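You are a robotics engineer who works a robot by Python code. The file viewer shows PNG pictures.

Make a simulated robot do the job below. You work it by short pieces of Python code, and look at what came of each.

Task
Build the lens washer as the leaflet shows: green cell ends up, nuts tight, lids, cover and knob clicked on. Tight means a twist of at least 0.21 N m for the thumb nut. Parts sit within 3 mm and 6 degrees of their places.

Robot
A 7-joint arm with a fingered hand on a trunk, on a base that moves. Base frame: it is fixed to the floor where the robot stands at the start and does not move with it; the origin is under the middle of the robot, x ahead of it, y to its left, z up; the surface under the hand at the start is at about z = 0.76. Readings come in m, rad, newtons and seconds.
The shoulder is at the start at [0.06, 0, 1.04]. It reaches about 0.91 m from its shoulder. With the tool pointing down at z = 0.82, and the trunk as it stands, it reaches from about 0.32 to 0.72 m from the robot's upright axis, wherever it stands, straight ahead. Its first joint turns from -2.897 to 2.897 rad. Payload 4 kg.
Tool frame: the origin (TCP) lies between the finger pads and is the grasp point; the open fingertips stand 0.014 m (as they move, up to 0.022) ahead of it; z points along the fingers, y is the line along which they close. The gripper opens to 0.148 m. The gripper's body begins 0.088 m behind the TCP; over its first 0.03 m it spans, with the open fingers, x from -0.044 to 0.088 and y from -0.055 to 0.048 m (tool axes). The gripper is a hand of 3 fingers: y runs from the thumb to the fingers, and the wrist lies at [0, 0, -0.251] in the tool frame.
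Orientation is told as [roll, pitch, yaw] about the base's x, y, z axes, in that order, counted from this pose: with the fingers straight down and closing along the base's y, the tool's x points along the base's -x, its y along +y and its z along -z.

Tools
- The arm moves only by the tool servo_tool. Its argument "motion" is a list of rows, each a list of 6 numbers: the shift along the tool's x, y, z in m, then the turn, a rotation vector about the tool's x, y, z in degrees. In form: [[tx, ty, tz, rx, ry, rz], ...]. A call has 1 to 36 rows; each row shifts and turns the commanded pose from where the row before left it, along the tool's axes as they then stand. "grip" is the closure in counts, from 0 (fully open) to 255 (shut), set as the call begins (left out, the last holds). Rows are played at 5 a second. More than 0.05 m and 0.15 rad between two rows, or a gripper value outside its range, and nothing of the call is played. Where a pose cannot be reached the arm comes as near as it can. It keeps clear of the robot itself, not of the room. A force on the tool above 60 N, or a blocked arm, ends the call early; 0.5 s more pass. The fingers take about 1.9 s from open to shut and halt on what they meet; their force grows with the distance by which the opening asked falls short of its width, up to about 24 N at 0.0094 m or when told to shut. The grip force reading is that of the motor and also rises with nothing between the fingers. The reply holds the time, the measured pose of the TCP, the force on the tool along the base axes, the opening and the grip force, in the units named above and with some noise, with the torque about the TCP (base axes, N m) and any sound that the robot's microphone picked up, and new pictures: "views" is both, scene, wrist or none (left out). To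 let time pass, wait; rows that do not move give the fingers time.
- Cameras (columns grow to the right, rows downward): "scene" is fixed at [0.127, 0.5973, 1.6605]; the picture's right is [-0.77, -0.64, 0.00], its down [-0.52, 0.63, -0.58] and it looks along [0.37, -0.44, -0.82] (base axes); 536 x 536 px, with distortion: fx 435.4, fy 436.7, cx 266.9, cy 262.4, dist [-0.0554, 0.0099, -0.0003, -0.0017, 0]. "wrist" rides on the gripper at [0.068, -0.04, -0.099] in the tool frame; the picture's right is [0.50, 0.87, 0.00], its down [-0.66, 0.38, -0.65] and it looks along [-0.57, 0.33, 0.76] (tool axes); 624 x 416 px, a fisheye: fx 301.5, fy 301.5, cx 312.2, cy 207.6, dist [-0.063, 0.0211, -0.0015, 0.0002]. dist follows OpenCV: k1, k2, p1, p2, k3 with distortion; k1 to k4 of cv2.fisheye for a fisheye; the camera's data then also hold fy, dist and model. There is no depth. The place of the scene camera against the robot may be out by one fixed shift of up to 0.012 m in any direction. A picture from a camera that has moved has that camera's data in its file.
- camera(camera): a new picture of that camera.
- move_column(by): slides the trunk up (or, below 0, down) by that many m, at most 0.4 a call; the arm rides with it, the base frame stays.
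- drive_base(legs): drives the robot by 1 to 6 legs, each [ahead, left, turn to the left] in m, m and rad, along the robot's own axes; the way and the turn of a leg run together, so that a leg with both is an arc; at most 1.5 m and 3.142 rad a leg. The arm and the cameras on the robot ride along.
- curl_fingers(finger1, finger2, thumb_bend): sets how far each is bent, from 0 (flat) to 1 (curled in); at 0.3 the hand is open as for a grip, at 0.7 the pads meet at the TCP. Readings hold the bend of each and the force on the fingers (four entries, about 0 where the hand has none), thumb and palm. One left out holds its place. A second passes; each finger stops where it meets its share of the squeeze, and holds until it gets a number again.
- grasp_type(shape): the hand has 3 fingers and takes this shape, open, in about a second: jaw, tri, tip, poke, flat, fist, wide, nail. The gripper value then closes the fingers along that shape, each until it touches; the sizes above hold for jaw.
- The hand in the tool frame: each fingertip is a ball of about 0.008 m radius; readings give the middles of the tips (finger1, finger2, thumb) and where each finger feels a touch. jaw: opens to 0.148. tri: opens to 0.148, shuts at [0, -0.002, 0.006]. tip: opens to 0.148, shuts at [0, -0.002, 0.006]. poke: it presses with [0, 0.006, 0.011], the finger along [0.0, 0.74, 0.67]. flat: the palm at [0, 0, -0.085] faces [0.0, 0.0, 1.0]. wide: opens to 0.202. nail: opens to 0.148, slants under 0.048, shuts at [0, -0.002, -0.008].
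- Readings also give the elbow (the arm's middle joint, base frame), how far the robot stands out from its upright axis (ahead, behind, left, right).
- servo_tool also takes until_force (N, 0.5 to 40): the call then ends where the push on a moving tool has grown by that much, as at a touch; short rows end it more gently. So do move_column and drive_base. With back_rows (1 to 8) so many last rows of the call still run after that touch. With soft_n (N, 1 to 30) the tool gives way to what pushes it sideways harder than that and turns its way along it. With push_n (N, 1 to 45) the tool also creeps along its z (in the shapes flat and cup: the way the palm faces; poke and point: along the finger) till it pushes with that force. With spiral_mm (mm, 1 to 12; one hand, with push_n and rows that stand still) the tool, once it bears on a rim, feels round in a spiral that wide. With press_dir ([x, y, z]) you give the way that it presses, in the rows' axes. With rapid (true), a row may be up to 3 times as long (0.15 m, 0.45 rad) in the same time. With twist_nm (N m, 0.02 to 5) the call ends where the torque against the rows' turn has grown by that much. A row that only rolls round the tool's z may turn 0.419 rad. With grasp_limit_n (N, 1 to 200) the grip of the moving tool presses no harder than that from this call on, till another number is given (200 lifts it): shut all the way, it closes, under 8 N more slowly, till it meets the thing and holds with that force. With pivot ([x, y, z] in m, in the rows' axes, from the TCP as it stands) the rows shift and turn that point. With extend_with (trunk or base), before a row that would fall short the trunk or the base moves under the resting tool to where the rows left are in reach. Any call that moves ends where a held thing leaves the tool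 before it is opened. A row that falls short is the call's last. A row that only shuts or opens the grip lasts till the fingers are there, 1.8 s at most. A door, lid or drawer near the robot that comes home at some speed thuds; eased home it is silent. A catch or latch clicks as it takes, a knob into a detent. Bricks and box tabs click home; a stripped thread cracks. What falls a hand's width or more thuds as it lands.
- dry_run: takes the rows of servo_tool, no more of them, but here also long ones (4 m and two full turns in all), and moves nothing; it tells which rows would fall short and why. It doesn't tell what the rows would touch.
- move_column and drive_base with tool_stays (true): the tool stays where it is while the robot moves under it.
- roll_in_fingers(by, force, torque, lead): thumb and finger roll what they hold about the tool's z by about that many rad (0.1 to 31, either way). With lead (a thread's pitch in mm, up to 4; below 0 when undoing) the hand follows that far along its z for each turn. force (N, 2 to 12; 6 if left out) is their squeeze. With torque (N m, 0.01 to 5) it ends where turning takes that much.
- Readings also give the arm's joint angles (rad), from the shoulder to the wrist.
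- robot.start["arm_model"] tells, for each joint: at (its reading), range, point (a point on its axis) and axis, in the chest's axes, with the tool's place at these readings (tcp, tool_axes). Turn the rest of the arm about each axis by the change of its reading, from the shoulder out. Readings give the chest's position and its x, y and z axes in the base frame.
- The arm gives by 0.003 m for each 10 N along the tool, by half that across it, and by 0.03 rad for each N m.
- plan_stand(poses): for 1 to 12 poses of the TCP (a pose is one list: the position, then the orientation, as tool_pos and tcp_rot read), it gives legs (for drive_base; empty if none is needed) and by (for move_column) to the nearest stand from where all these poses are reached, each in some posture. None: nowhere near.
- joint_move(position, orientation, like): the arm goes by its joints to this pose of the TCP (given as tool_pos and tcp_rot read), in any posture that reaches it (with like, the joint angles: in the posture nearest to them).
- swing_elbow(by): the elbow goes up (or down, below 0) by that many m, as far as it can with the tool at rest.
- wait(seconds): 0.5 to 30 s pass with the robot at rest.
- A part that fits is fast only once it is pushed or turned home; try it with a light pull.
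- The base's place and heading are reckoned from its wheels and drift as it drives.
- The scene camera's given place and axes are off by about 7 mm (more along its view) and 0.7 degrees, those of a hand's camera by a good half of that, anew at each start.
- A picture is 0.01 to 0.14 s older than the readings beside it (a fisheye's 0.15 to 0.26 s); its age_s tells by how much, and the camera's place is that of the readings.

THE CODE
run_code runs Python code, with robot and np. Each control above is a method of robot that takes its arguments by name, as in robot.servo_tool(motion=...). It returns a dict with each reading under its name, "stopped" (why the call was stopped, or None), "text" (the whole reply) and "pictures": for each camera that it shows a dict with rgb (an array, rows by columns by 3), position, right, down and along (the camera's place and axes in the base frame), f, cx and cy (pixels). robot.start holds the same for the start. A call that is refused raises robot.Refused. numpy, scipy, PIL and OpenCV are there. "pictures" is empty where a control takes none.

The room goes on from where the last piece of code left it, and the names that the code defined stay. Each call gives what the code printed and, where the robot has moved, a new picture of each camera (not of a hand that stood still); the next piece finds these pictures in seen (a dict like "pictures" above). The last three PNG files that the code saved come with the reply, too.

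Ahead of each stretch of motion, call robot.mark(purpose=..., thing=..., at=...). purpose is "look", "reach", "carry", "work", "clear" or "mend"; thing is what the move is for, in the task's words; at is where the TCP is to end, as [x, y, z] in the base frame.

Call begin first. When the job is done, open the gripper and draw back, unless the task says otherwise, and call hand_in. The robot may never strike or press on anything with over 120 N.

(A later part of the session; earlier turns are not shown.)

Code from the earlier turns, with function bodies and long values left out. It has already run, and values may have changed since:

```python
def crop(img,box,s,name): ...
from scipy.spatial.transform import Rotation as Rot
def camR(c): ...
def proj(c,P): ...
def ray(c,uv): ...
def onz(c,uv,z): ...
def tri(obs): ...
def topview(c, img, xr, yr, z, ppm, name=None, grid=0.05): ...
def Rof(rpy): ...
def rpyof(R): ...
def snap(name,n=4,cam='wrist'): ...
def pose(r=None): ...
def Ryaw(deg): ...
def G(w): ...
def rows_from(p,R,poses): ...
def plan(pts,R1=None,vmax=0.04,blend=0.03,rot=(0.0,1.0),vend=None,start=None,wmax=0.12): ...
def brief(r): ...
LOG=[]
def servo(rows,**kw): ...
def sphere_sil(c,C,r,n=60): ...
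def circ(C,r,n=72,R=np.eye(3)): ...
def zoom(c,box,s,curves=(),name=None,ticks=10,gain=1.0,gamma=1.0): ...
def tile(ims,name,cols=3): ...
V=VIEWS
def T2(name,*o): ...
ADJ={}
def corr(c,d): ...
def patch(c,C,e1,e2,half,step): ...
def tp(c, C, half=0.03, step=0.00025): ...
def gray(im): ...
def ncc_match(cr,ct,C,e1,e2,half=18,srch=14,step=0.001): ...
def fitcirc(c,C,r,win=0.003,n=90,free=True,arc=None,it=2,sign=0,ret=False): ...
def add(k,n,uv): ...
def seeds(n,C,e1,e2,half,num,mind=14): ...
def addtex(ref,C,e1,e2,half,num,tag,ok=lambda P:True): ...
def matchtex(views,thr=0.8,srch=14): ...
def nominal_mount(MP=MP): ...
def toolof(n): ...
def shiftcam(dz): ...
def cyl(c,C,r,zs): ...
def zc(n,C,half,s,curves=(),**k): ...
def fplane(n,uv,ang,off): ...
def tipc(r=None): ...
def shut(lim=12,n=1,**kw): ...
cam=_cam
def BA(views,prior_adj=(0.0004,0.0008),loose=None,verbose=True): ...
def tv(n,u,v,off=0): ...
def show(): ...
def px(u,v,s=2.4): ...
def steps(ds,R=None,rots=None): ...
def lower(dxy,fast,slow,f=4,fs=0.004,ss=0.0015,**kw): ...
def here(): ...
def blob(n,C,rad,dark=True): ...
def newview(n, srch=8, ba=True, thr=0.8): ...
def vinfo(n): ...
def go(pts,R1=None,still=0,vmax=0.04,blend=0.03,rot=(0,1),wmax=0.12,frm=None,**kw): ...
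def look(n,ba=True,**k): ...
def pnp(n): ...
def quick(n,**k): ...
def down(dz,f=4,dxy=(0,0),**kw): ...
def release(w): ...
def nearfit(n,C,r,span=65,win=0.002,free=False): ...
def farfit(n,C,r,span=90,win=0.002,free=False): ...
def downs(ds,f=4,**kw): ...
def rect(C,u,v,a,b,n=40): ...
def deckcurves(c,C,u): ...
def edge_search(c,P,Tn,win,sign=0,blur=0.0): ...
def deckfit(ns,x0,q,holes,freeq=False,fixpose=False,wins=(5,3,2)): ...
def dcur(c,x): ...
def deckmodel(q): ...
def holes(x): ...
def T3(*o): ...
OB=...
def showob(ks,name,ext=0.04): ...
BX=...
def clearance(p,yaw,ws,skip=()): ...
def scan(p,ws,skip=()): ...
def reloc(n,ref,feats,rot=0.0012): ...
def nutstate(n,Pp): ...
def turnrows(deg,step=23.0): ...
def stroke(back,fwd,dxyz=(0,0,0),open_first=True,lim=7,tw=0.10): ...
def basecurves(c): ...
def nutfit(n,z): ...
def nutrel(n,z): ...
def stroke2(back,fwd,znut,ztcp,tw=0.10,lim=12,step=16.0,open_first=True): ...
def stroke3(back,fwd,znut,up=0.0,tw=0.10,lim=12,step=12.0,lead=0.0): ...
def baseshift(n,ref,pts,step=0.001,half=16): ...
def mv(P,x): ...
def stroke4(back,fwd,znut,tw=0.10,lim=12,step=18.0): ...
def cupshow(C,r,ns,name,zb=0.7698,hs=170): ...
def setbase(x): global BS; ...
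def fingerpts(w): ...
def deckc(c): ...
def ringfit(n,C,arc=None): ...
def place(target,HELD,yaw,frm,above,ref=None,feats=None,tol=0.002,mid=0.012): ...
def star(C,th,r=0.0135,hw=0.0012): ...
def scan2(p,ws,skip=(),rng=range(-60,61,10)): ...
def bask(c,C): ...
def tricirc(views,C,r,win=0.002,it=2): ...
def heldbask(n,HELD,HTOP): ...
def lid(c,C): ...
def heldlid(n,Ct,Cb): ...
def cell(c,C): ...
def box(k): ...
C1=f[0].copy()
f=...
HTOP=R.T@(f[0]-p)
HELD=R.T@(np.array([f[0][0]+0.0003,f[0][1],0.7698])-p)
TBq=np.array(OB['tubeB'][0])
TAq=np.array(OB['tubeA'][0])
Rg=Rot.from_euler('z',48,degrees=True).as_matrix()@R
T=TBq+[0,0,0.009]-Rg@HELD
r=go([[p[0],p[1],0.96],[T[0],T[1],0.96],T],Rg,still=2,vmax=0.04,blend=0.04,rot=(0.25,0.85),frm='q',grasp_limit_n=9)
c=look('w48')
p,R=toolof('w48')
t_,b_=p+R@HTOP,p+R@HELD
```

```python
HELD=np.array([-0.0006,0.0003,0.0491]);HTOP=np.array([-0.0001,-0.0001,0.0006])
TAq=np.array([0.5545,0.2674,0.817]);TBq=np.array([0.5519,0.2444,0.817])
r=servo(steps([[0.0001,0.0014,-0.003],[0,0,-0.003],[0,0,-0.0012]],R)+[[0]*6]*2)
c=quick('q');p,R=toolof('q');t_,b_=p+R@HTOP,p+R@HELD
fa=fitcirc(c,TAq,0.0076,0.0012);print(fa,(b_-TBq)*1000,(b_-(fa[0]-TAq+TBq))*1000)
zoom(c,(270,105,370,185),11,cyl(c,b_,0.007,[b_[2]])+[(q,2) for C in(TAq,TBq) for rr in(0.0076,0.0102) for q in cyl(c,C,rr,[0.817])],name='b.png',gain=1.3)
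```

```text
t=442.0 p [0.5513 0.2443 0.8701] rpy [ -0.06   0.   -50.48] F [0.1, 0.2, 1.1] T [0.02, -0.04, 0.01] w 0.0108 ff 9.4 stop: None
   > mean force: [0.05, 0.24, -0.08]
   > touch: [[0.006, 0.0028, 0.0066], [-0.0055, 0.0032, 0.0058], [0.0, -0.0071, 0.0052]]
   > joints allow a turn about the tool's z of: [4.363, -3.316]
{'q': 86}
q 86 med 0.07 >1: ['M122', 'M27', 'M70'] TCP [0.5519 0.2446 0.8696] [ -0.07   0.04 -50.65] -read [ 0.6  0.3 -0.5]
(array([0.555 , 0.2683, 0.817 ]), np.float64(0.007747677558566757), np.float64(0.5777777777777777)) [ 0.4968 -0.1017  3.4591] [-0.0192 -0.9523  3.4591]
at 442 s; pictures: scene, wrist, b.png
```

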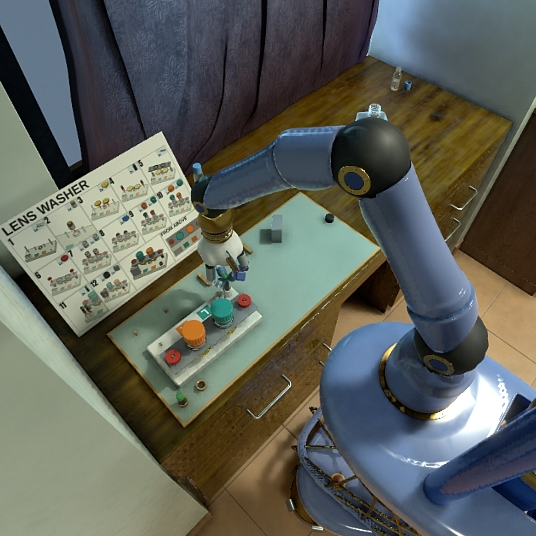

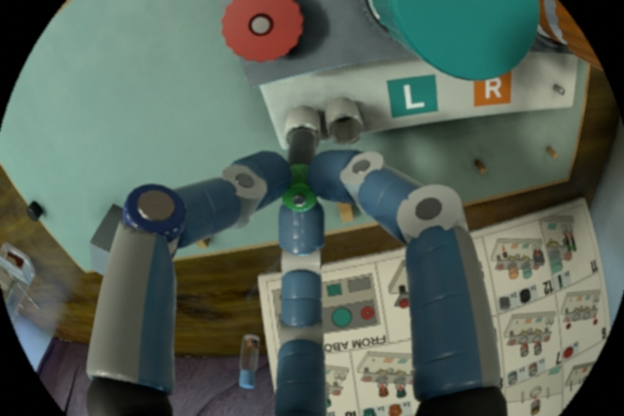

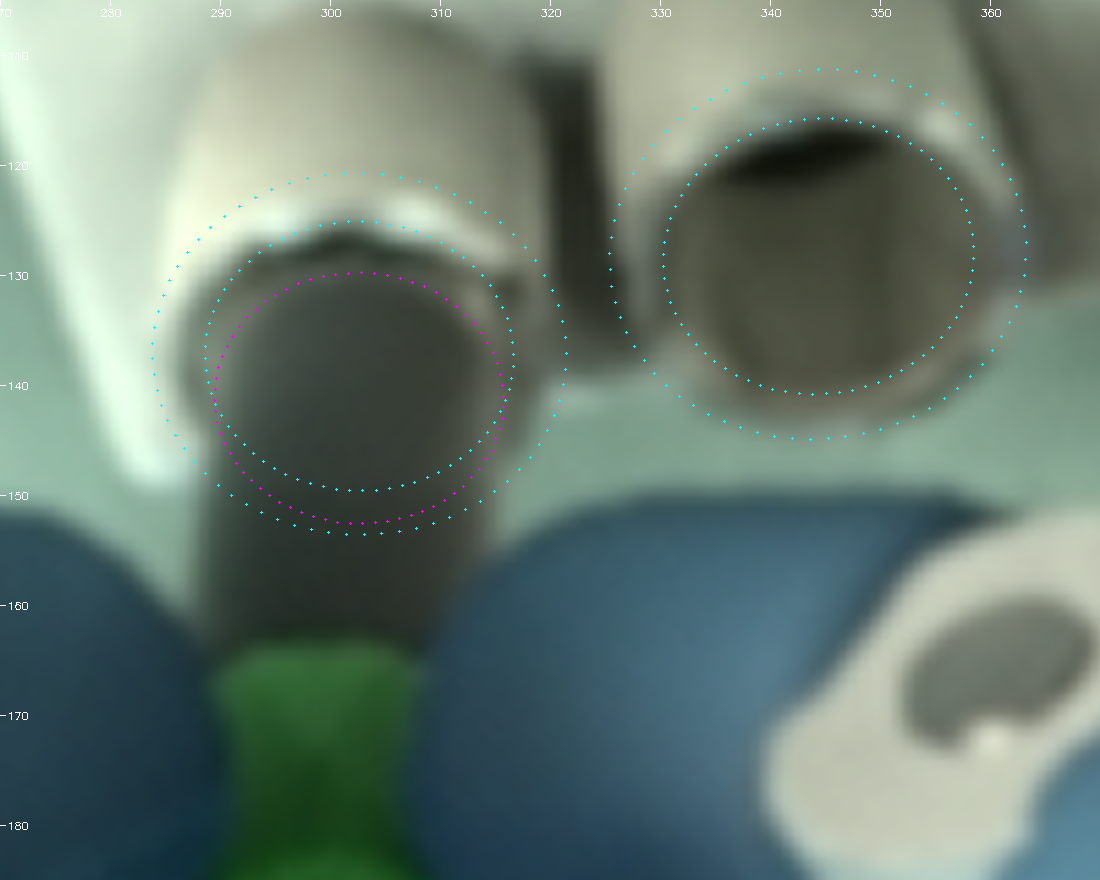

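```python
r=downs([[0,0,-0.002]]*3+[[0,0,-0.004]]*4+[[0,0,-0.002]]*3+[[0,0,-0.0015]]*3,f=3)
c=quick('q');p,R=toolof('q');t_,b_=p+R@HTOP,p+R@HELD;print(t_,b_)
zoom(c,(260,115,370,225),9,cyl(c,t_,0.007,[t_[2]])+[(q,2) for C in(TAq,TBq) for rr in(0.0076,0.0102) for q in cyl(c,C,rr,[0.817])],name='b.png',gain=1.3)
```

```text
t=445.1 p [0.5501 0.2435 0.8404] rpy [ -0.06   0.   -50.48] F [1.7, -0.3, 0.5] T [-0.03, 0.0, -0.02] w 0.0109 ff 9.2 stop: stopped in row 13: the force on the tool changed by as much as was asked; the commanded pose now lies on the row's line, as far along as the tool got
   > touch: [[0.0065, 0.0022, 0.0057], [-0.0061, 0.0023, 0.0063], [0.0001, -0.0078, 0.005]]
   > joints allow a turn about the tool's z of: [4.363, -3.316]
   > stopped in row 13: the force on the tool changed by as much as was asked; the commanded pose now lies on the row's line, as far along as the tool got
here [0.5513 0.2445 0.8403] [[0.0097, 0.0061, 0.0056], [-0.0111, 0.0059, 0.0056], [0.0002, -0.0133, 0.0053]]
{'q': 66}
q 66 med 0.06 >1: ['M122', 'M27', 'M70'] TCP [0.5516 0.2444 0.84  ] [ -0.01  -0.01 -50.63] -read [ 1.5  0.9 -0.4]
[0.5516 0.2442 0.8394] [0.5522 0.2441 0.7909]
at 445 s; pictures: scene, wrist, b.png
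```

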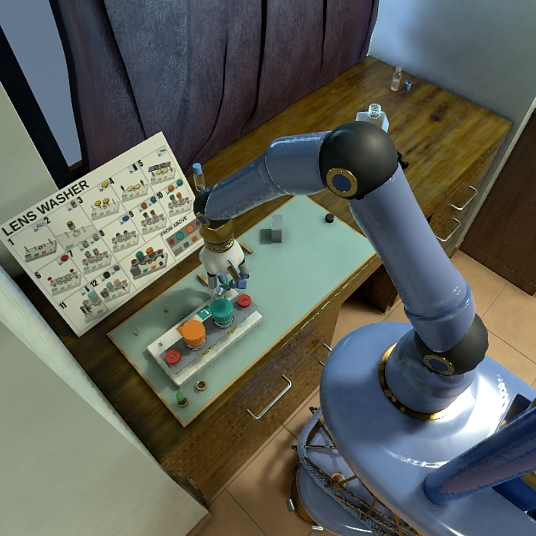

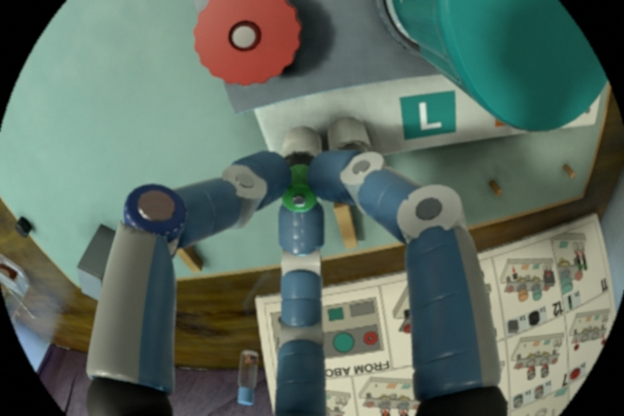

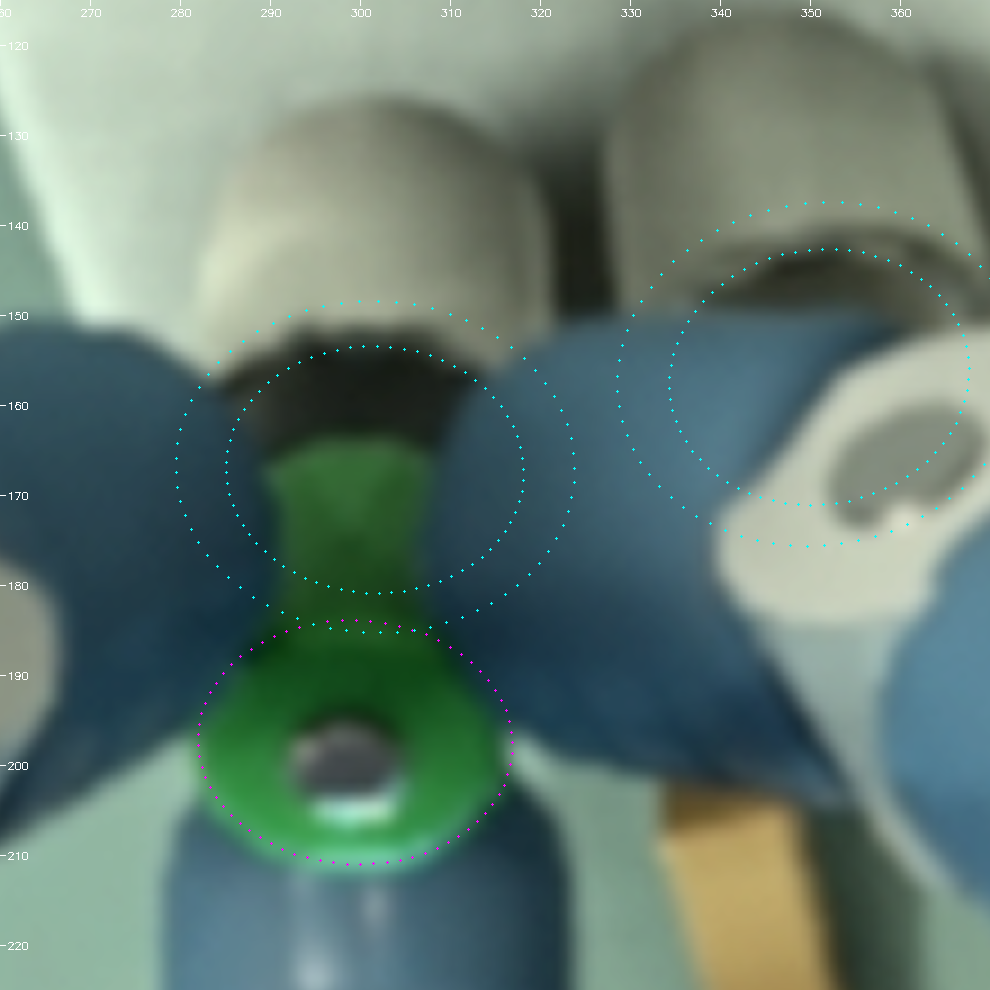

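```python
robot.mark(purpose='clear',thing='cell',at=[p[0],p[1],0.87])
release(0.025)
c=quick('q');p,R=toolof('q');print(fitcirc(c,[TBq[0],TBq[1],0.8403],0.007,0.0015))
zoom(c,(260,115,370,225),7,cyl(c,TBq,0.007,[0.8403]),name='b.png',gain=1.3)
OB['cellB']=([TBq[0],TBq[1],0.841],0.0072)
C2=np.array([0.4513,0.4895,0.8183]);scan2([C2[0],C2[1],0.818],[0.025],('cell2',),range(-50,-5,5))
robot.mark(purpose='reach',thing='cell',at=[C2[0],C2[1],0.819])
r=go([[p[0],p[1],0.93],[C2[0],C2[1],0.93],[C2[0],C2[1],0.842]],Ryaw(-28),still=2,vmax=0.042,blend=0.04,rot=(0.2,0.8),frm='q')
c=look('w49');p,R=toolof('w49');f=fitcirc(c,C2,0.007,0.0015);print(f,(p-f[0])*1000)
zc('w49',C2,80,6,cell(c,f[0]),name='a.png',ticks=20,gain=1.3)
```

```text
t=446.2 p [0.5505 0.2443 0.8404] rpy [ -0.06   0.   -50.48] F [0.1, -0.1, 0.1] T [0.01, -0.04, 0.01] w 0.0256 ff 0.2 stop: None
   > mean force: [0.42, -0.42, 0.87]
   > joints allow a turn about the tool's z of: [4.363, -3.316]
{'q': 68}
q 68 med 0.06 >1: ['M122', 'M27', 'M70'] TCP [0.5509 0.2453 0.8397] [ -0.03   0.04 -50.61] -read [ 0.4  1.  -0.7]
(array([0.5522, 0.2441, 0.8403]), np.float64(0.00669434641620787), np.float64(0.7222222222222222))
-50:1deck -45:4deck -40:8deck -35:11deck -30:14deck -25:16deck -20:19deck -15:21deck -10:23deck
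t=449.5 p [0.4504 0.4879 0.8421] rpy [  0.29   0.   -27.73] F [-1.0, 0.4, 0.3] T [0.03, 0.0, 0.03] w 0.0254 ff 0.0 stop: None
   > mean force: [-0.23, -0.17, -0.32]
   > joints allow a turn about the tool's z of: [4.189, -3.491]
{'w49': 16}
w49 16 med 0.07 >1: [] TCP [0.4513 0.4897 0.8418] [  0.21  -0.07 -27.84] -read [ 0.9  1.8 -0.3]
(array([0.4506, 0.49  , 0.8183]), np.float64(0.0068916195889440965), np.float64(0.6333333333333333)) [ 0.6947 -0.2257 23.5205]
at 450 s; pictures: scene, wrist, b.png, a.png
```

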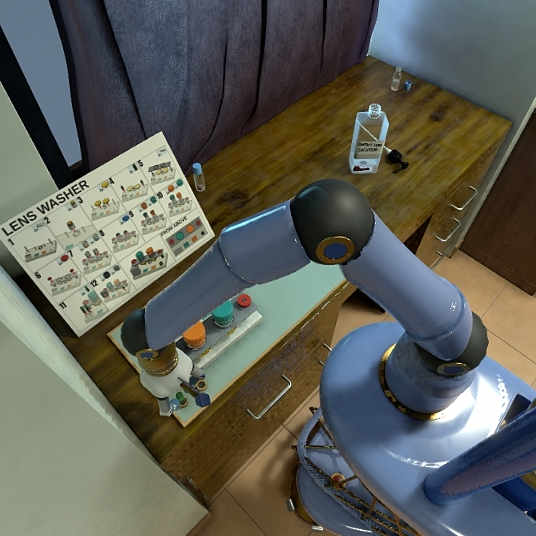

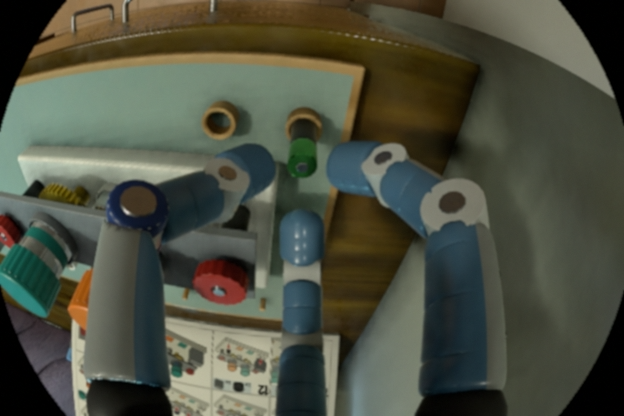

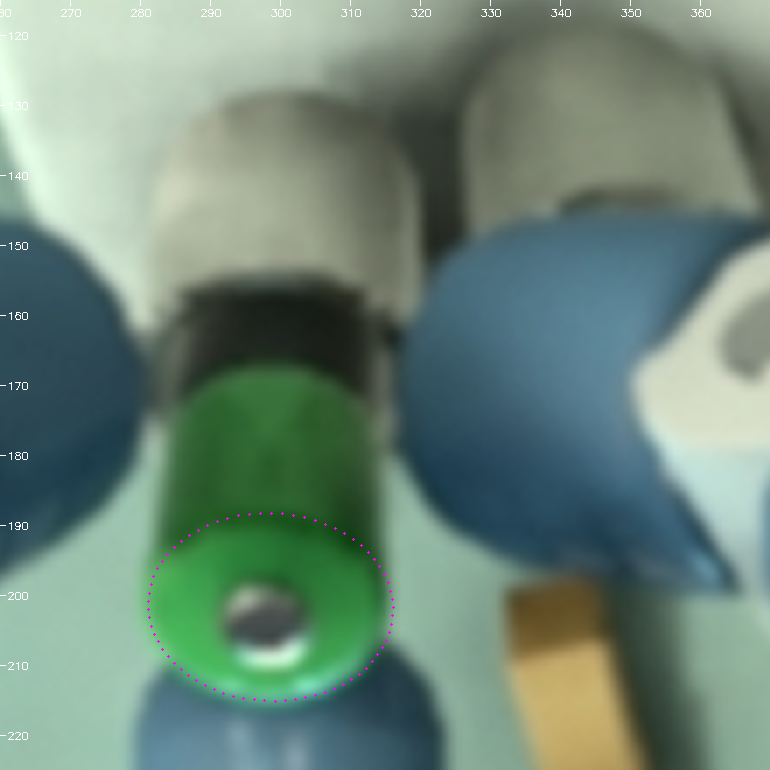

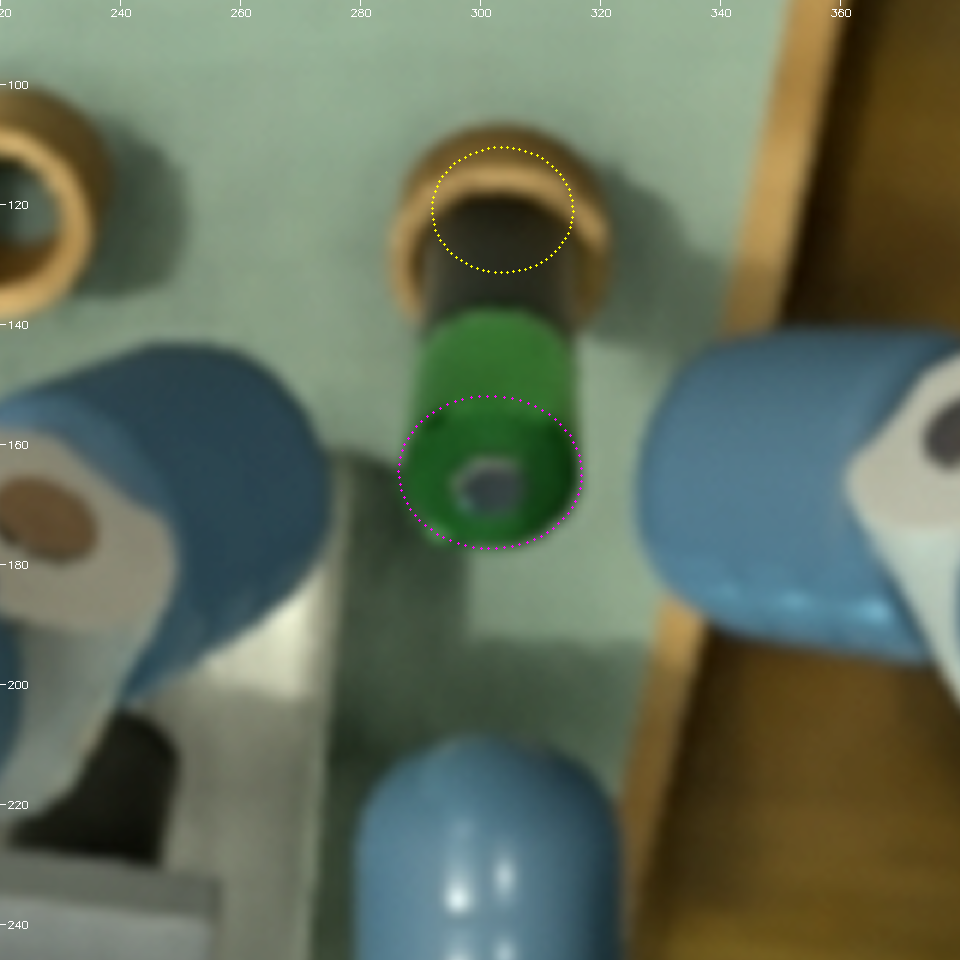

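```python
C2=f[0].copy()
r=servo(steps([[-0.0003,0,-0.006],[0,0,-0.008],[0,0,-0.006],[0,0,-0.003]],R)+[[0]*6]*2)
c=quick('q');p,R=toolof('q');f=fitcirc(c,C2,0.007,0.0015);print(f,(p-f[0])*1000)
V['pre2']=V['q'];ADJ['pre2']=ADJ['q'].copy();f0=f
if abs(p-f[0])[:2].max()<0.0025 and p[2]<0.8205:
    r=shut(5,n=2)
    c=quick('q');p,R=toolof('q');f=fitcirc(c,f[0],0.007,0.0015);print(f,(p-f[0])*1000)
tile([zoom(cam(n),(265,125,345,225),8,cell(cam(n),f0[0]),gain=1.4) for n in('pre2','q')],'b.png',2)
```

```text
t=450.8 p [0.4517 0.4881 0.8196] rpy [  0.29   0.   -27.73] F [0.0, 0.5, 0.4] T [-0.01, 0.03, 0.01] w 0.0254 ff 0.1 stop: None
   > mean force: [-0.03, -0.15, 0.37]
   > joints allow a turn about the tool's z of: [4.189, -3.491]
{'q': 11}
q 11 med 0.06 >1: [] TCP [0.452  0.4888 0.8193] [  0.28   0.04 -27.75] -read [ 0.3  0.7 -0.3]
(array([0.4515, 0.4892, 0.8183]), np.float64(0.0071010728731636125), np.float64(0.7444444444444445)) [ 0.561  -0.3903  0.959 ]
t=452.2 p [0.4516 0.488  0.8196] rpy [  0.29   0.   -27.73] F [0.9, 0.9, -0.3] T [0.01, 0.0, -0.03] w 0.011 ff 4.9 stop: None
   > mean force: [-0.18, 0.27, 0.2]
   > touch: [[0.0068, 0.0027, 0.0063], [-0.0048, 0.0033, 0.0059], [0.0014, -0.0069, 0.0056]]
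   > joints allow a turn about the tool's z of: [4.189, -3.491]
[[0.0111, 0.0072, 0.0062], [-0.0096, 0.0062, 0.0058], [0.0005, -0.0136, 0.0061]] [4.2, 4.2, 0.0, 0.1, 3.9, 0.1] (array([ 0.0011, -0.0008,  0.006 ]), np.float64(0.012803311399818506))
{'q': 11}
q 11 med 0.06 >1: [] TCP [0.4519 0.4891 0.8193] [  0.28   0.05 -27.73] -read [ 0.3  1.1 -0.3]
(array([0.4514, 0.4897, 0.8183]), np.float64(0.006864904044132833), np.float64(0.6)) [ 0.5199 -0.6055  0.9685]
at 452 s; pictures: scene, wrist, b.png
```

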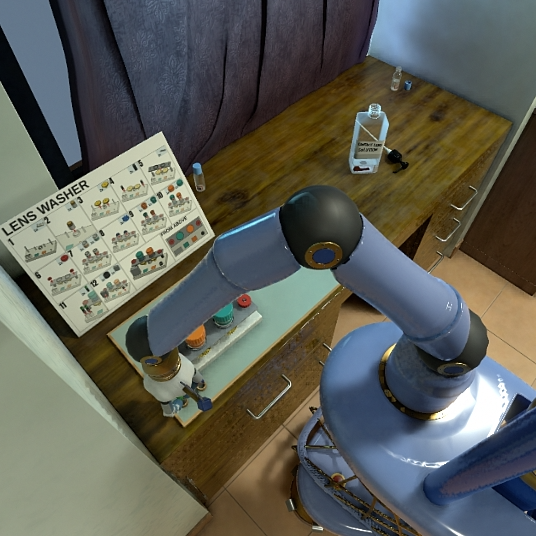

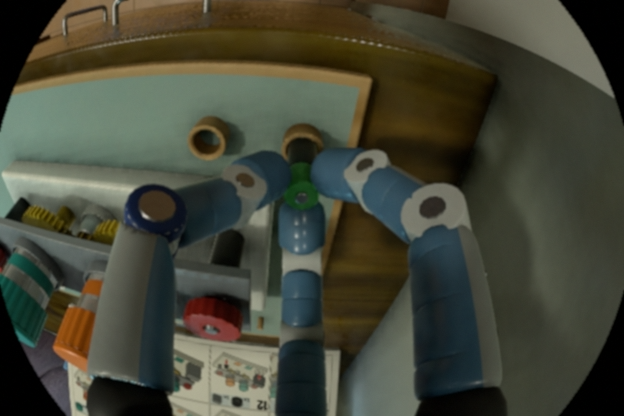

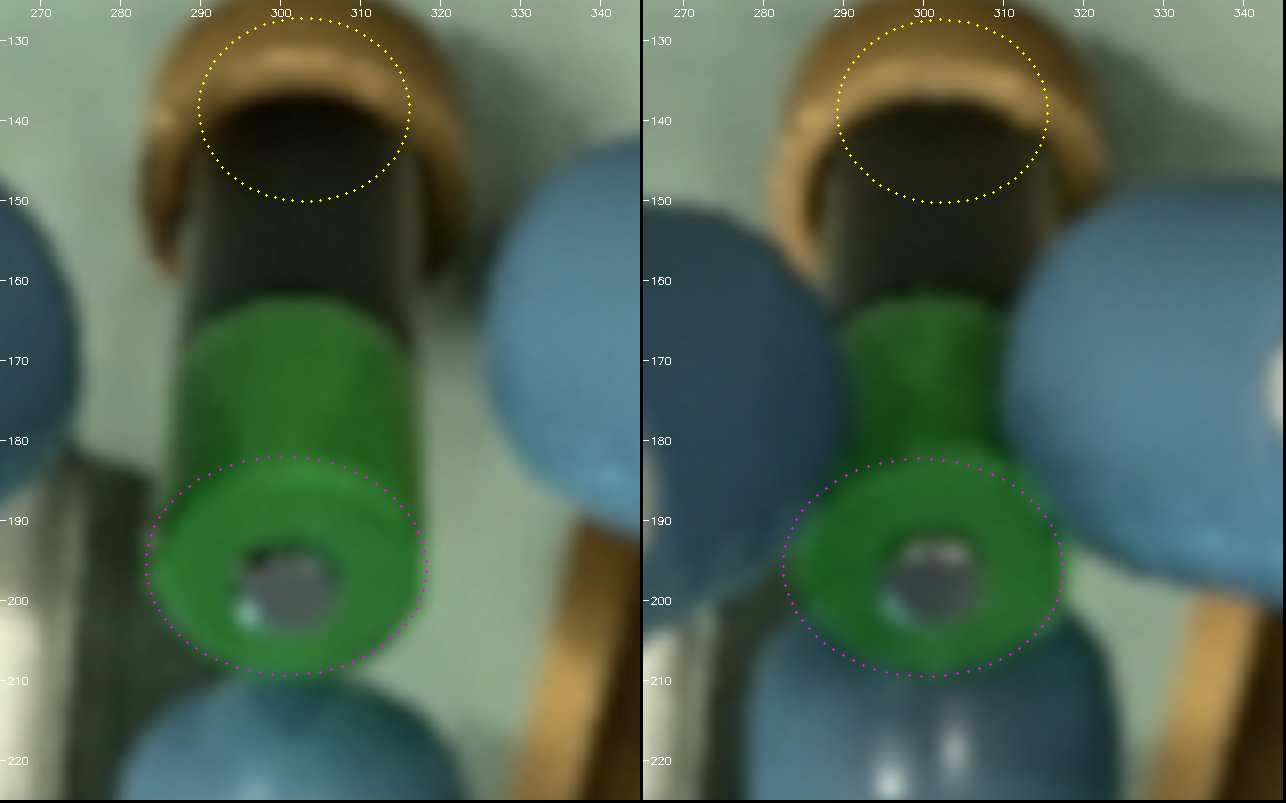

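```python
V['g9']=V['q'];ADJ['g9']=ADJ['q'].copy();OB.pop('cell2')
HTOP=R.T@(f[0]-p);HELD=R.T@(np.array([f[0][0]+0.0003,f[0][1],0.7698])-p);print(HTOP,HELD)
scan2([TAq[0],TAq[1],0.8405],[0.011,0.018,0.025],('tubeA',),range(-80,-50,3))
Rg=Rot.from_euler('z',-66.5+27.7,degrees=True).as_matrix()@R
T=TAq+[0,0,0.009]-Rg@HELD;print(T)
robot.mark(purpose='carry',thing='cell',at=[T[0],T[1],0.841])
r=go([[p[0],p[1],0.962],[T[0],T[1],0.962],T],Rg,still=2,vmax=0.04,blend=0.04,rot=(0.2,0.8),frm='q',grasp_limit_n=9);print(r['fingertips'])
c=look('w50');p,R=toolof('w50');t_,b_=p+R@HTOP,p+R@HELD;print((b_-TAq)*1000)
print(fitcirc(c,[TBq[0],TBq[1],0.8403],0.007,0.0015),nearfit('w50',TAq,0.0076,span=80,win=0.0012))
zoom(c,(245,105,345,225),9,cyl(c,t_,0.007,[t_[2]])+cyl(c,b_,0.007,[b_[2]])+[(q,2) for C in(TAq,TBq) for rr in(0.0076,0.0102) for q in cyl(c,C,rr,[0.817])],name='b.png',gain=1.3)
```

```text
[0.0007 0.0003 0.001 ] [0.0004 0.0002 0.0495]
-80:0cellB -77:1cellB -74:2cellB -71:3cellB -68:4cellB -65:4cellB -62:3cellB -59:2cellB -56:1cellB -53:0cellB
[0.5543 0.2668 0.8755]
t=456.0 p [0.5521 0.2635 0.8786] rpy [  0.34   0.   -66.75] F [0.6, 0.8, 0.5] T [0.0, -0.03, 0.01] w 0.0115 ff 8.8 stop: None
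   > mean force: [0.3, 0.77, -0.43]
   > touch: [[0.0068, 0.0035, 0.0053], [-0.005, 0.0028, 0.0052], [0.0015, -0.0064, 0.0051]]
   > joints allow a turn about the tool's z of: [4.014, -3.665]
[[0.011, 0.0071, 0.0054], [-0.0096, 0.0062, 0.0058], [-0.0003, -0.0129, 0.0046]]
{'w50': 58}
w50 58 med 0.05 >1: [] TCP [0.553  0.266  0.8769] [  0.18   0.06 -66.83] -read [ 0.9  2.5 -1.7]
[-1.4165 -0.8044 10.4771]
(array([0.5524, 0.2451, 0.8403]), np.float64(0.007119720587618258), np.float64(0.4666666666666667)) (array([0.5545, 0.2664, 0.817 ]), 0.0076, np.float64(0.475))
at 456 s; pictures: scene, wrist, b.png
```

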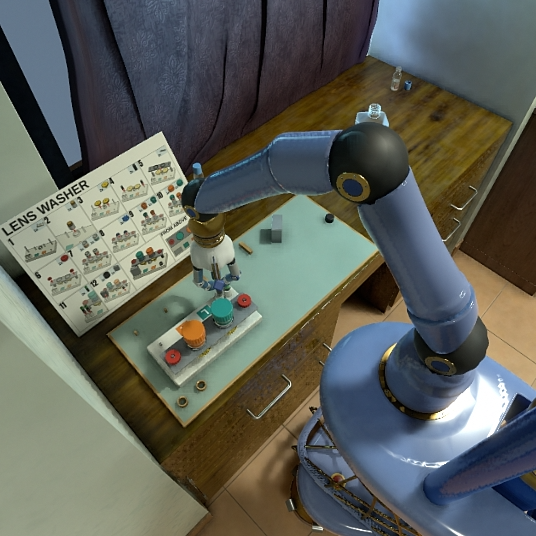

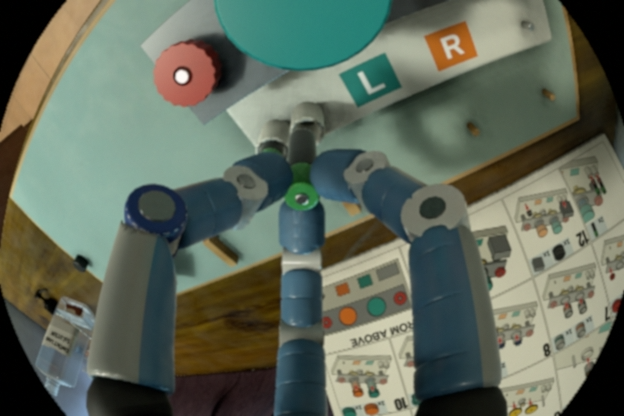

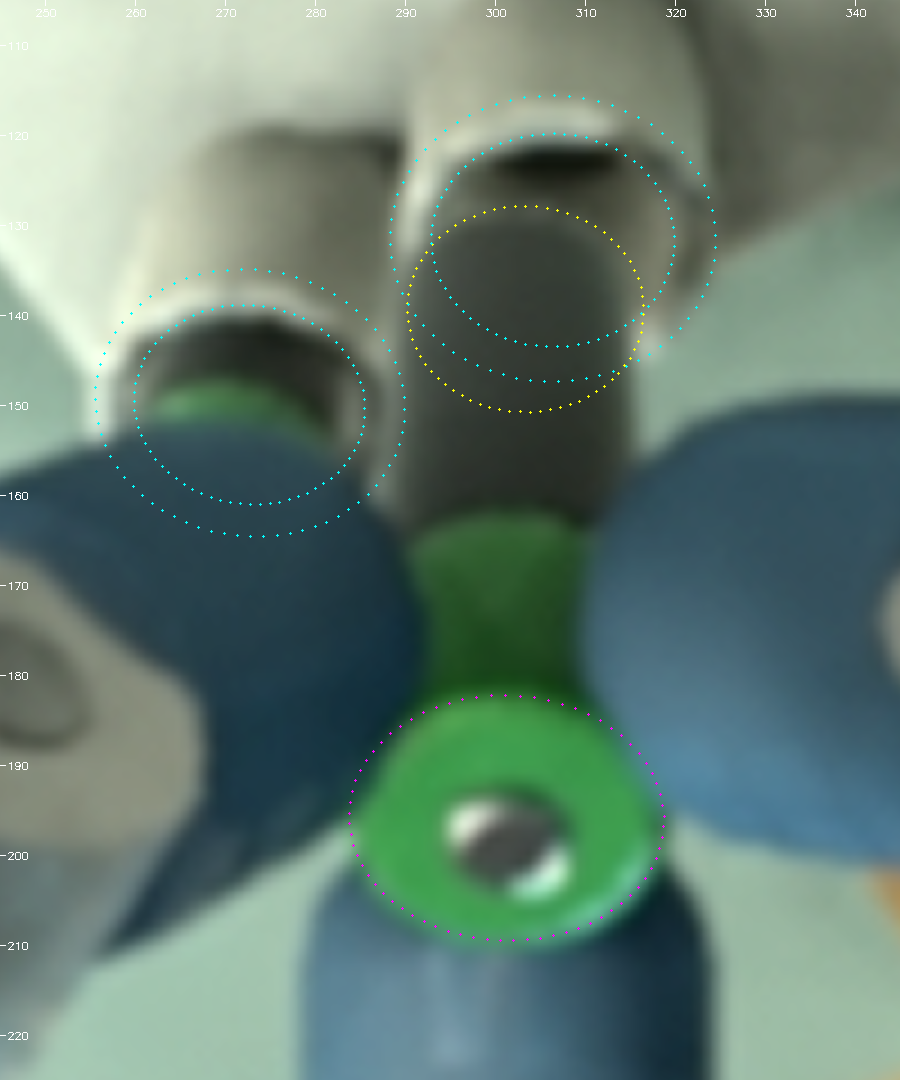

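```python
HELD=HELD+R.T@np.array([0.0005,-0.00064,0])
r=servo(steps([[0.0009,0.001,-0.003],[0,0,-0.003],[0,0,-0.002]],R)+[[0]*6]*2)
c=quick('q');p,R=toolof('q');t_,b_=p+R@HTOP,p+R@HELD;print((b_-TAq)*1000)
zoom(c,(245,105,345,185),11,cyl(c,b_,0.007,[b_[2]])+[(q,2) for C in(TAq,TBq) for rr in(0.0076,0.0102) for q in cyl(c,C,rr,[0.817])],name='b.png',gain=1.3)
```

```text
t=457.0 p [0.5534 0.2665 0.8701] rpy [  0.34   0.   -66.75] F [0.1, -0.2, -1.0] T [-0.02, -0.02, -0.01] w 0.0116 ff 9.1 stop: None
   > mean force: [0.13, 0.16, -0.4]
   > touch: [[0.0073, 0.0029, 0.0052], [-0.0045, 0.0033, 0.0064], [0.0014, -0.0075, 0.0059]]
   > joints allow a turn about the tool's z of: [4.014, -3.665]
{'q': 56}
q 56 med 0.06 >1: [] TCP [0.5542 0.2672 0.8701] [  0.34  -0.   -66.84] -read [ 0.8  0.7 -0. ]
[ 0.4385 -0.2771  3.5852]
at 457 s; pictures: scene, wrist, b.png
```

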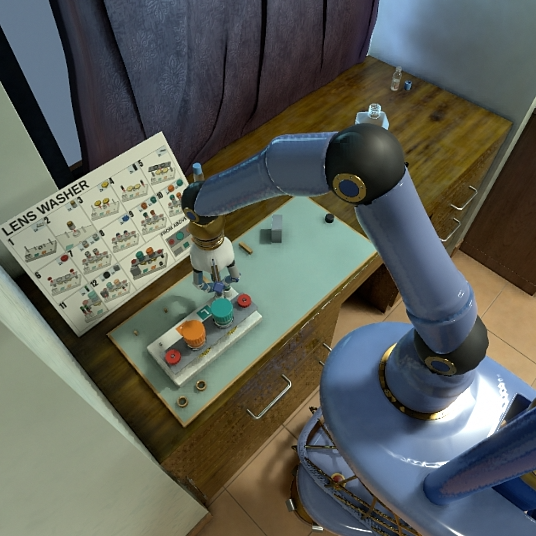

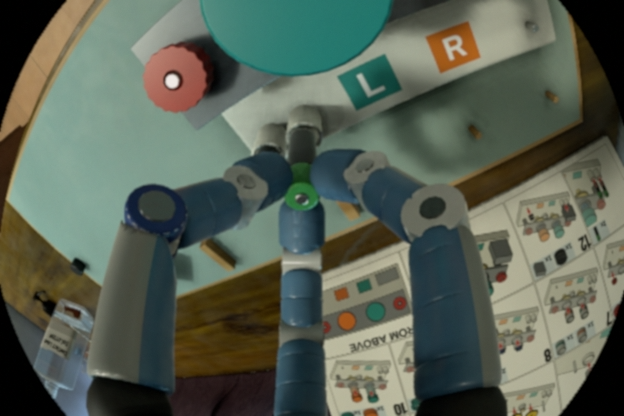

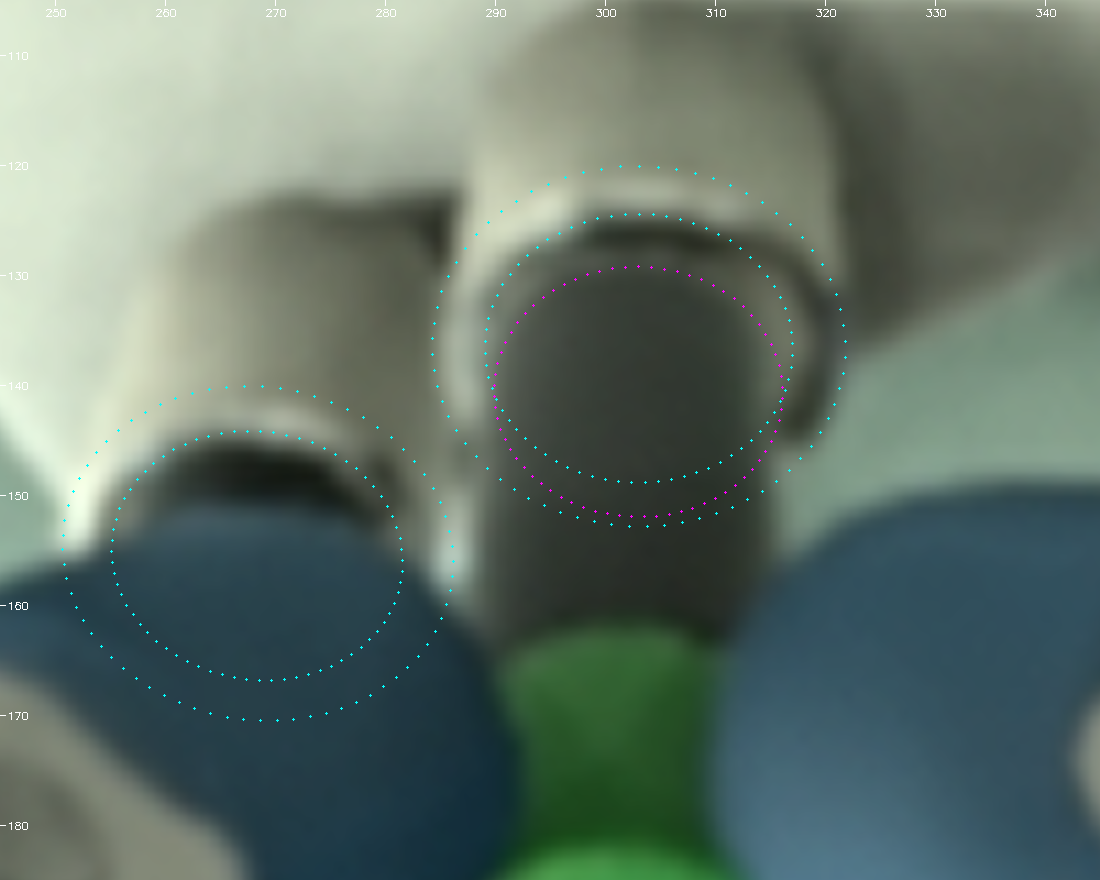

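```python
r=downs([[0,0.0001,-0.002]]*3+[[0,0,-0.004]]*4+[[0,0,-0.002]]*3+[[0,0,-0.001]]*4,f=3)
c=quick('q');p,R=toolof('q');t_,b_=p+R@HTOP,p+R@HELD;print(t_,b_)
zoom(c,(220,115,370,255),7,cyl(c,t_,0.007,[t_[2]])+cyl(c,TBq,0.007,[0.8403])+[(q,2) for C in(TAq,TBq) for rr in(0.0076,0.0102) for q in cyl(c,C,rr,[0.817])],name='b.png',gain=1.3)
```

```text
t=459.8 p [0.5528 0.2659 0.8411] rpy [  0.34   0.   -66.75] F [1.1, -0.3, 0.1] T [0.01, -0.03, -0.01] w 0.0115 ff 9.2 stop: stopped in row 12: the force on the tool changed by as much as was asked; the commanded pose now lies on the row's line, as far along as the tool got
   > touch: [[0.0068, 0.0028, 0.0051], [-0.0051, 0.0032, 0.0058], [0.0007, -0.0082, 0.0047]]
   > joints allow a turn about the tool's z of: [4.014, -3.665]
   > stopped in row 12: the force on the tool changed by as much as was asked; the commanded pose now lies on the row's line, as far along as the tool got
here [0.5538 0.2668 0.8412] [[0.0113, 0.0054, 0.0052], [-0.0103, 0.0058, 0.0056], [-0.0003, -0.0129, 0.0046]]
{'q': 38}
q 38 med 0.05 >1: [] TCP [0.5541 0.2667 0.8412] [  0.39  -0.01 -66.82] -read [1.3 0.8 0.1]
[0.5541 0.2675 0.8403] [0.5549 0.2667 0.7918]
at 460 s; pictures: scene, wrist, b.png
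```

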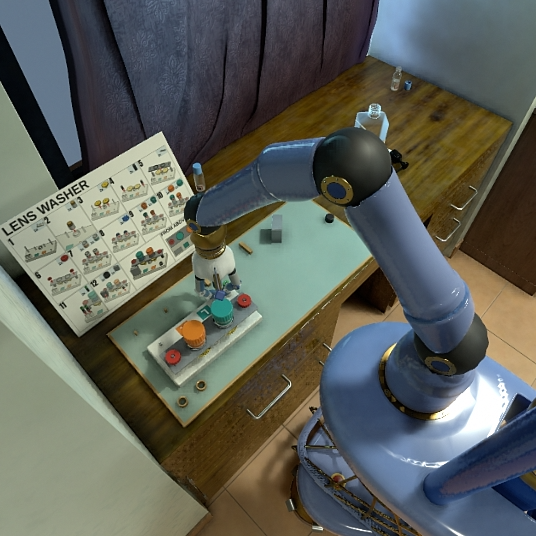

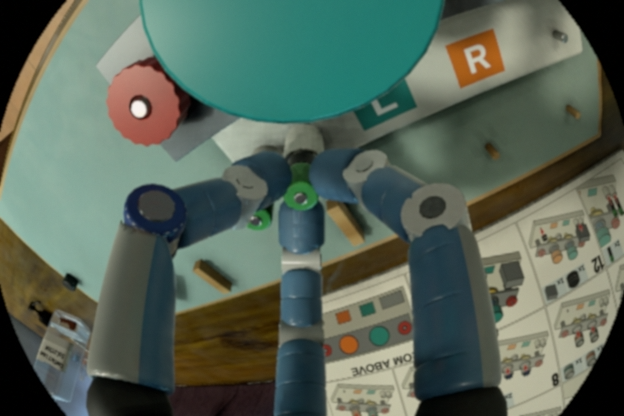

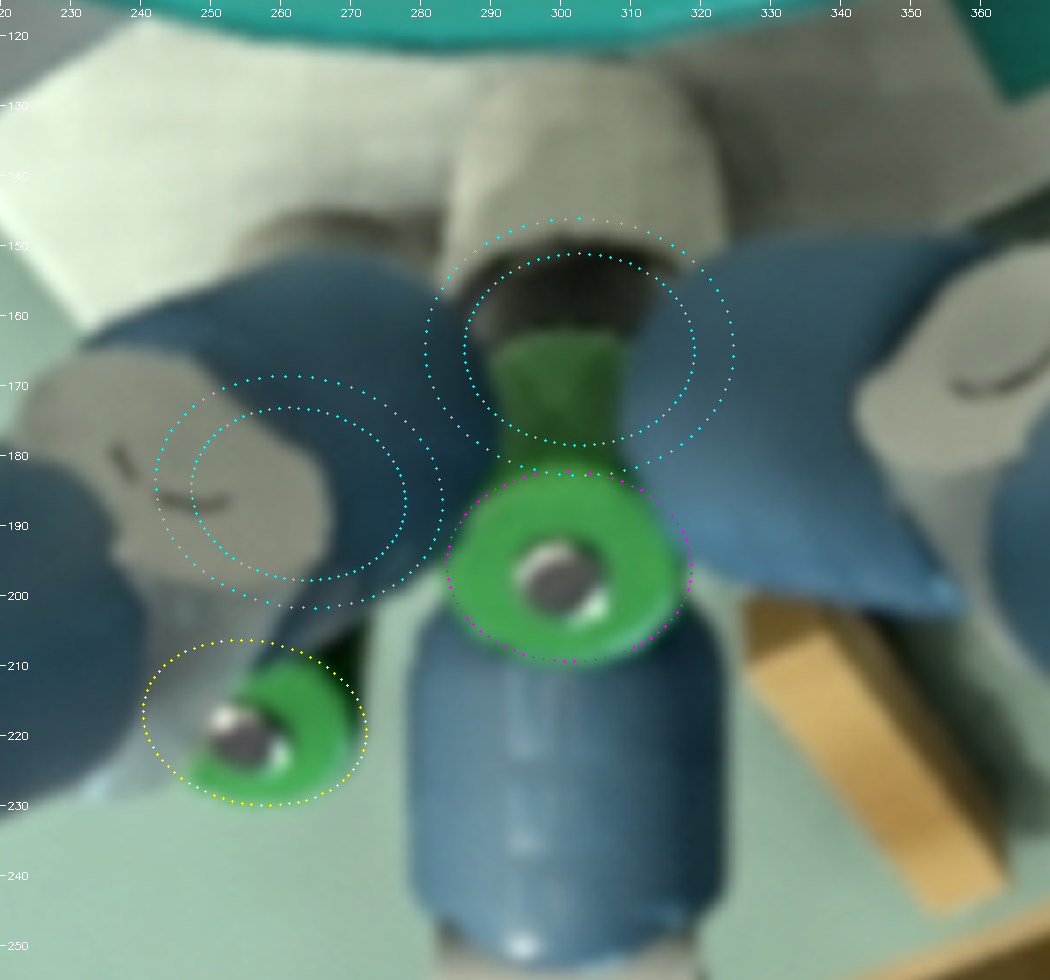

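```python
V['g10']=V['q'];ADJ['g10']=ADJ['q'].copy()
KN=np.array(OB['knob'][0]);SH=np.array(OB['shaft'][0])
for nm,P in(('knob',KN),('shaft',SH),('cover',np.array(BX['cover'][0]))):
    print(nm,[(n,round(float(np.linalg.norm(cam(n)['position']-P)),2),proj(cam(n),P)[0].round()) for n in V if n[0] in 'wg' and np.linalg.norm(cam(n)['position']-P)<(0.2 if nm!='shaft' else 0.25) and 0<proj(cam(n),P)[0][1]<416])
tile([zc(n,KN-[0,0,0.005],h,250/h,gain=2.2,gamma=0.7) for n,h in(('g5',40),('w42',38),('g2',40))]+[zc(n,SH-[0,0,0.004],h,250/h,gain=1.1) for n,h in(('w35',18),('w48',18),('w50',18))],'a.png',3)
```

```text
knob [('w32', 0.17, array([67., 35.])), ('g2', 0.16, array([25., 55.])), ('w42', 0.15, array([164.,  81.])), ('g5', 0.13, array([133., 102.]))]
shaft [('w7', 0.21, array([441., 234.])), ('w8', 0.21, array([447., 250.])), ('w9', 0.16, array([464.,  63.])), ('w11', 0.23, array([391., 184.])), ('w12', 0.24, array([318., 178.])), ('w13', 0.18, array([320., 262.])), ('w18', 0.18, array([460.,  47.])), ('w19', 0.15, array([491.,  64.])), ('w22', 0.23, array([236., 166.])), ('w23', 0.21, array([535., 173.])), ('w25', 0.23, array([502., 150.])), ('w27', 0.24, array([411., 138.])), ('w28', 0.21, array([427., 161.])), ('w33', 0.25, array([302., 204.])), ('w34', 0.24, array([300., 209.])), ('w35', 0.24, array([225., 170.])), ('g4', 0.23, array([375., 200.])), ('g7', 0.24, array([370., 200.])), ('w47', 0.21, array([474., 221.])), ('g8', 0.2, array([485., 245.])), ('w48', 0.25, array([560.,  88.])), ('w49', 0.24, array([231., 284.])), ('g9', 0.23, array([227., 308.])), ('w50', 0.22, array([532.,  25.])), ('g10', 0.19, array([567.,  36.]))]
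cover [('w3', 0.14, array([475.,  96.])), ('w4', 0.11, array([529., 163.])), ('w5', 0.11, array([531., 162.])), ('w14', 0.2, array([139., 301.])), ('w20', 0.12, array([209.,  23.])), ('w29', 0.2, array([ 20., 184.])), ('g1', 0.19, array([-14., 225.])), ('w32', 0.16, array([220., 285.])), ('g2', 0.15, array([205., 336.])), ('w42', 0.15, array([453., 244.])), ('g5', 0.13, array([466., 290.])), ('w44', 0.16, array([178., 269.])), ('g6', 0.15, array([167., 310.]))]
at 460 s; pictures: a.png
```

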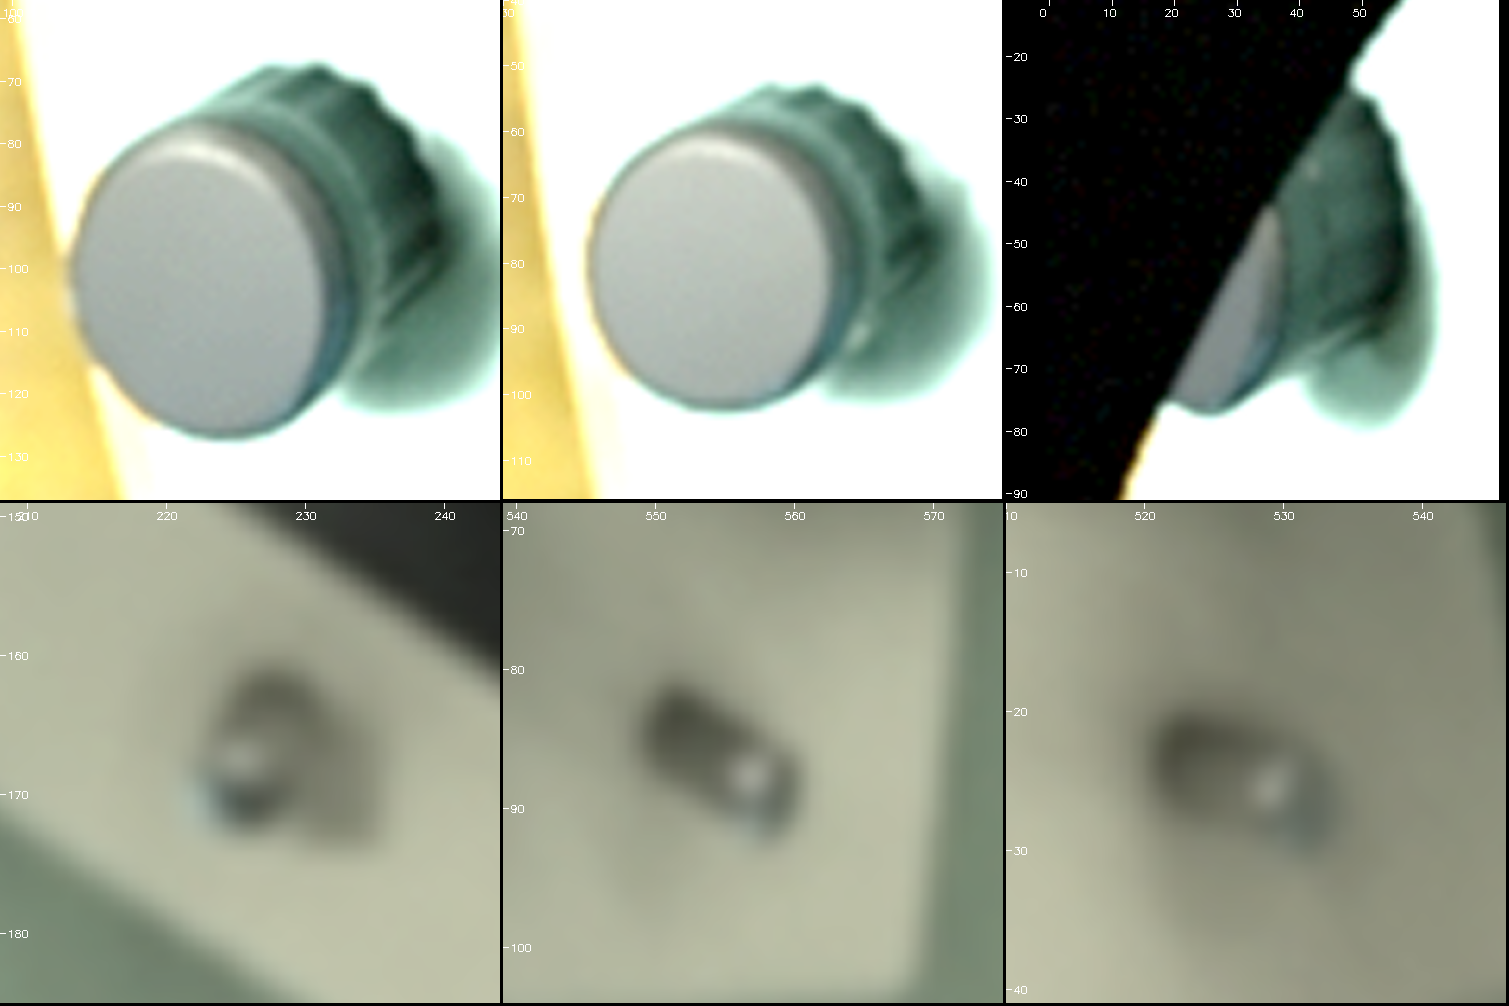

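```python
for L in LOG:
    t=np.array(L['fingertips'])
    if L['finger_force']>3 and abs(t[0,0])>0.035: print(round(L['clock'],1),L.get('shape'),L['fingertips'],L['finger forces'],L['gripper_width'],L.get('bend'))
CV=np.array(BX['cover'][0])
def boxpts(C,th,a,b,z0,n=30):
    u=np.array([np.cos(th),np.sin(th),0]);v=np.array([-u[1],u[0],0]);C=np.array(C)
    o=[rect(C,u,v,a,b,n),rect(np.r_[C[:2],z0],u,v,a,b,n)]
    for s in(-1,1):
        for t in(-1,1): o.append(np.linspace(C+s*a*u+t*b*v,np.r_[C[:2],z0]+s*a*u+t*b*v,n))
    return np.concatenate(o)
tile([zc(n,CV-[0,0,0.025],h,250/h,[proj(cam(n),boxpts(CV,BX['cover'][1],0.0255,0.0132,0.7698,14))],gain=1.4,ticks=20) for n,h in(('w3',90),('w4',100),('w29',65),('g2',70),('w42',65),('w44',70))],'a.png',3)
```

```text
at 460 s; pictures: a.png
```

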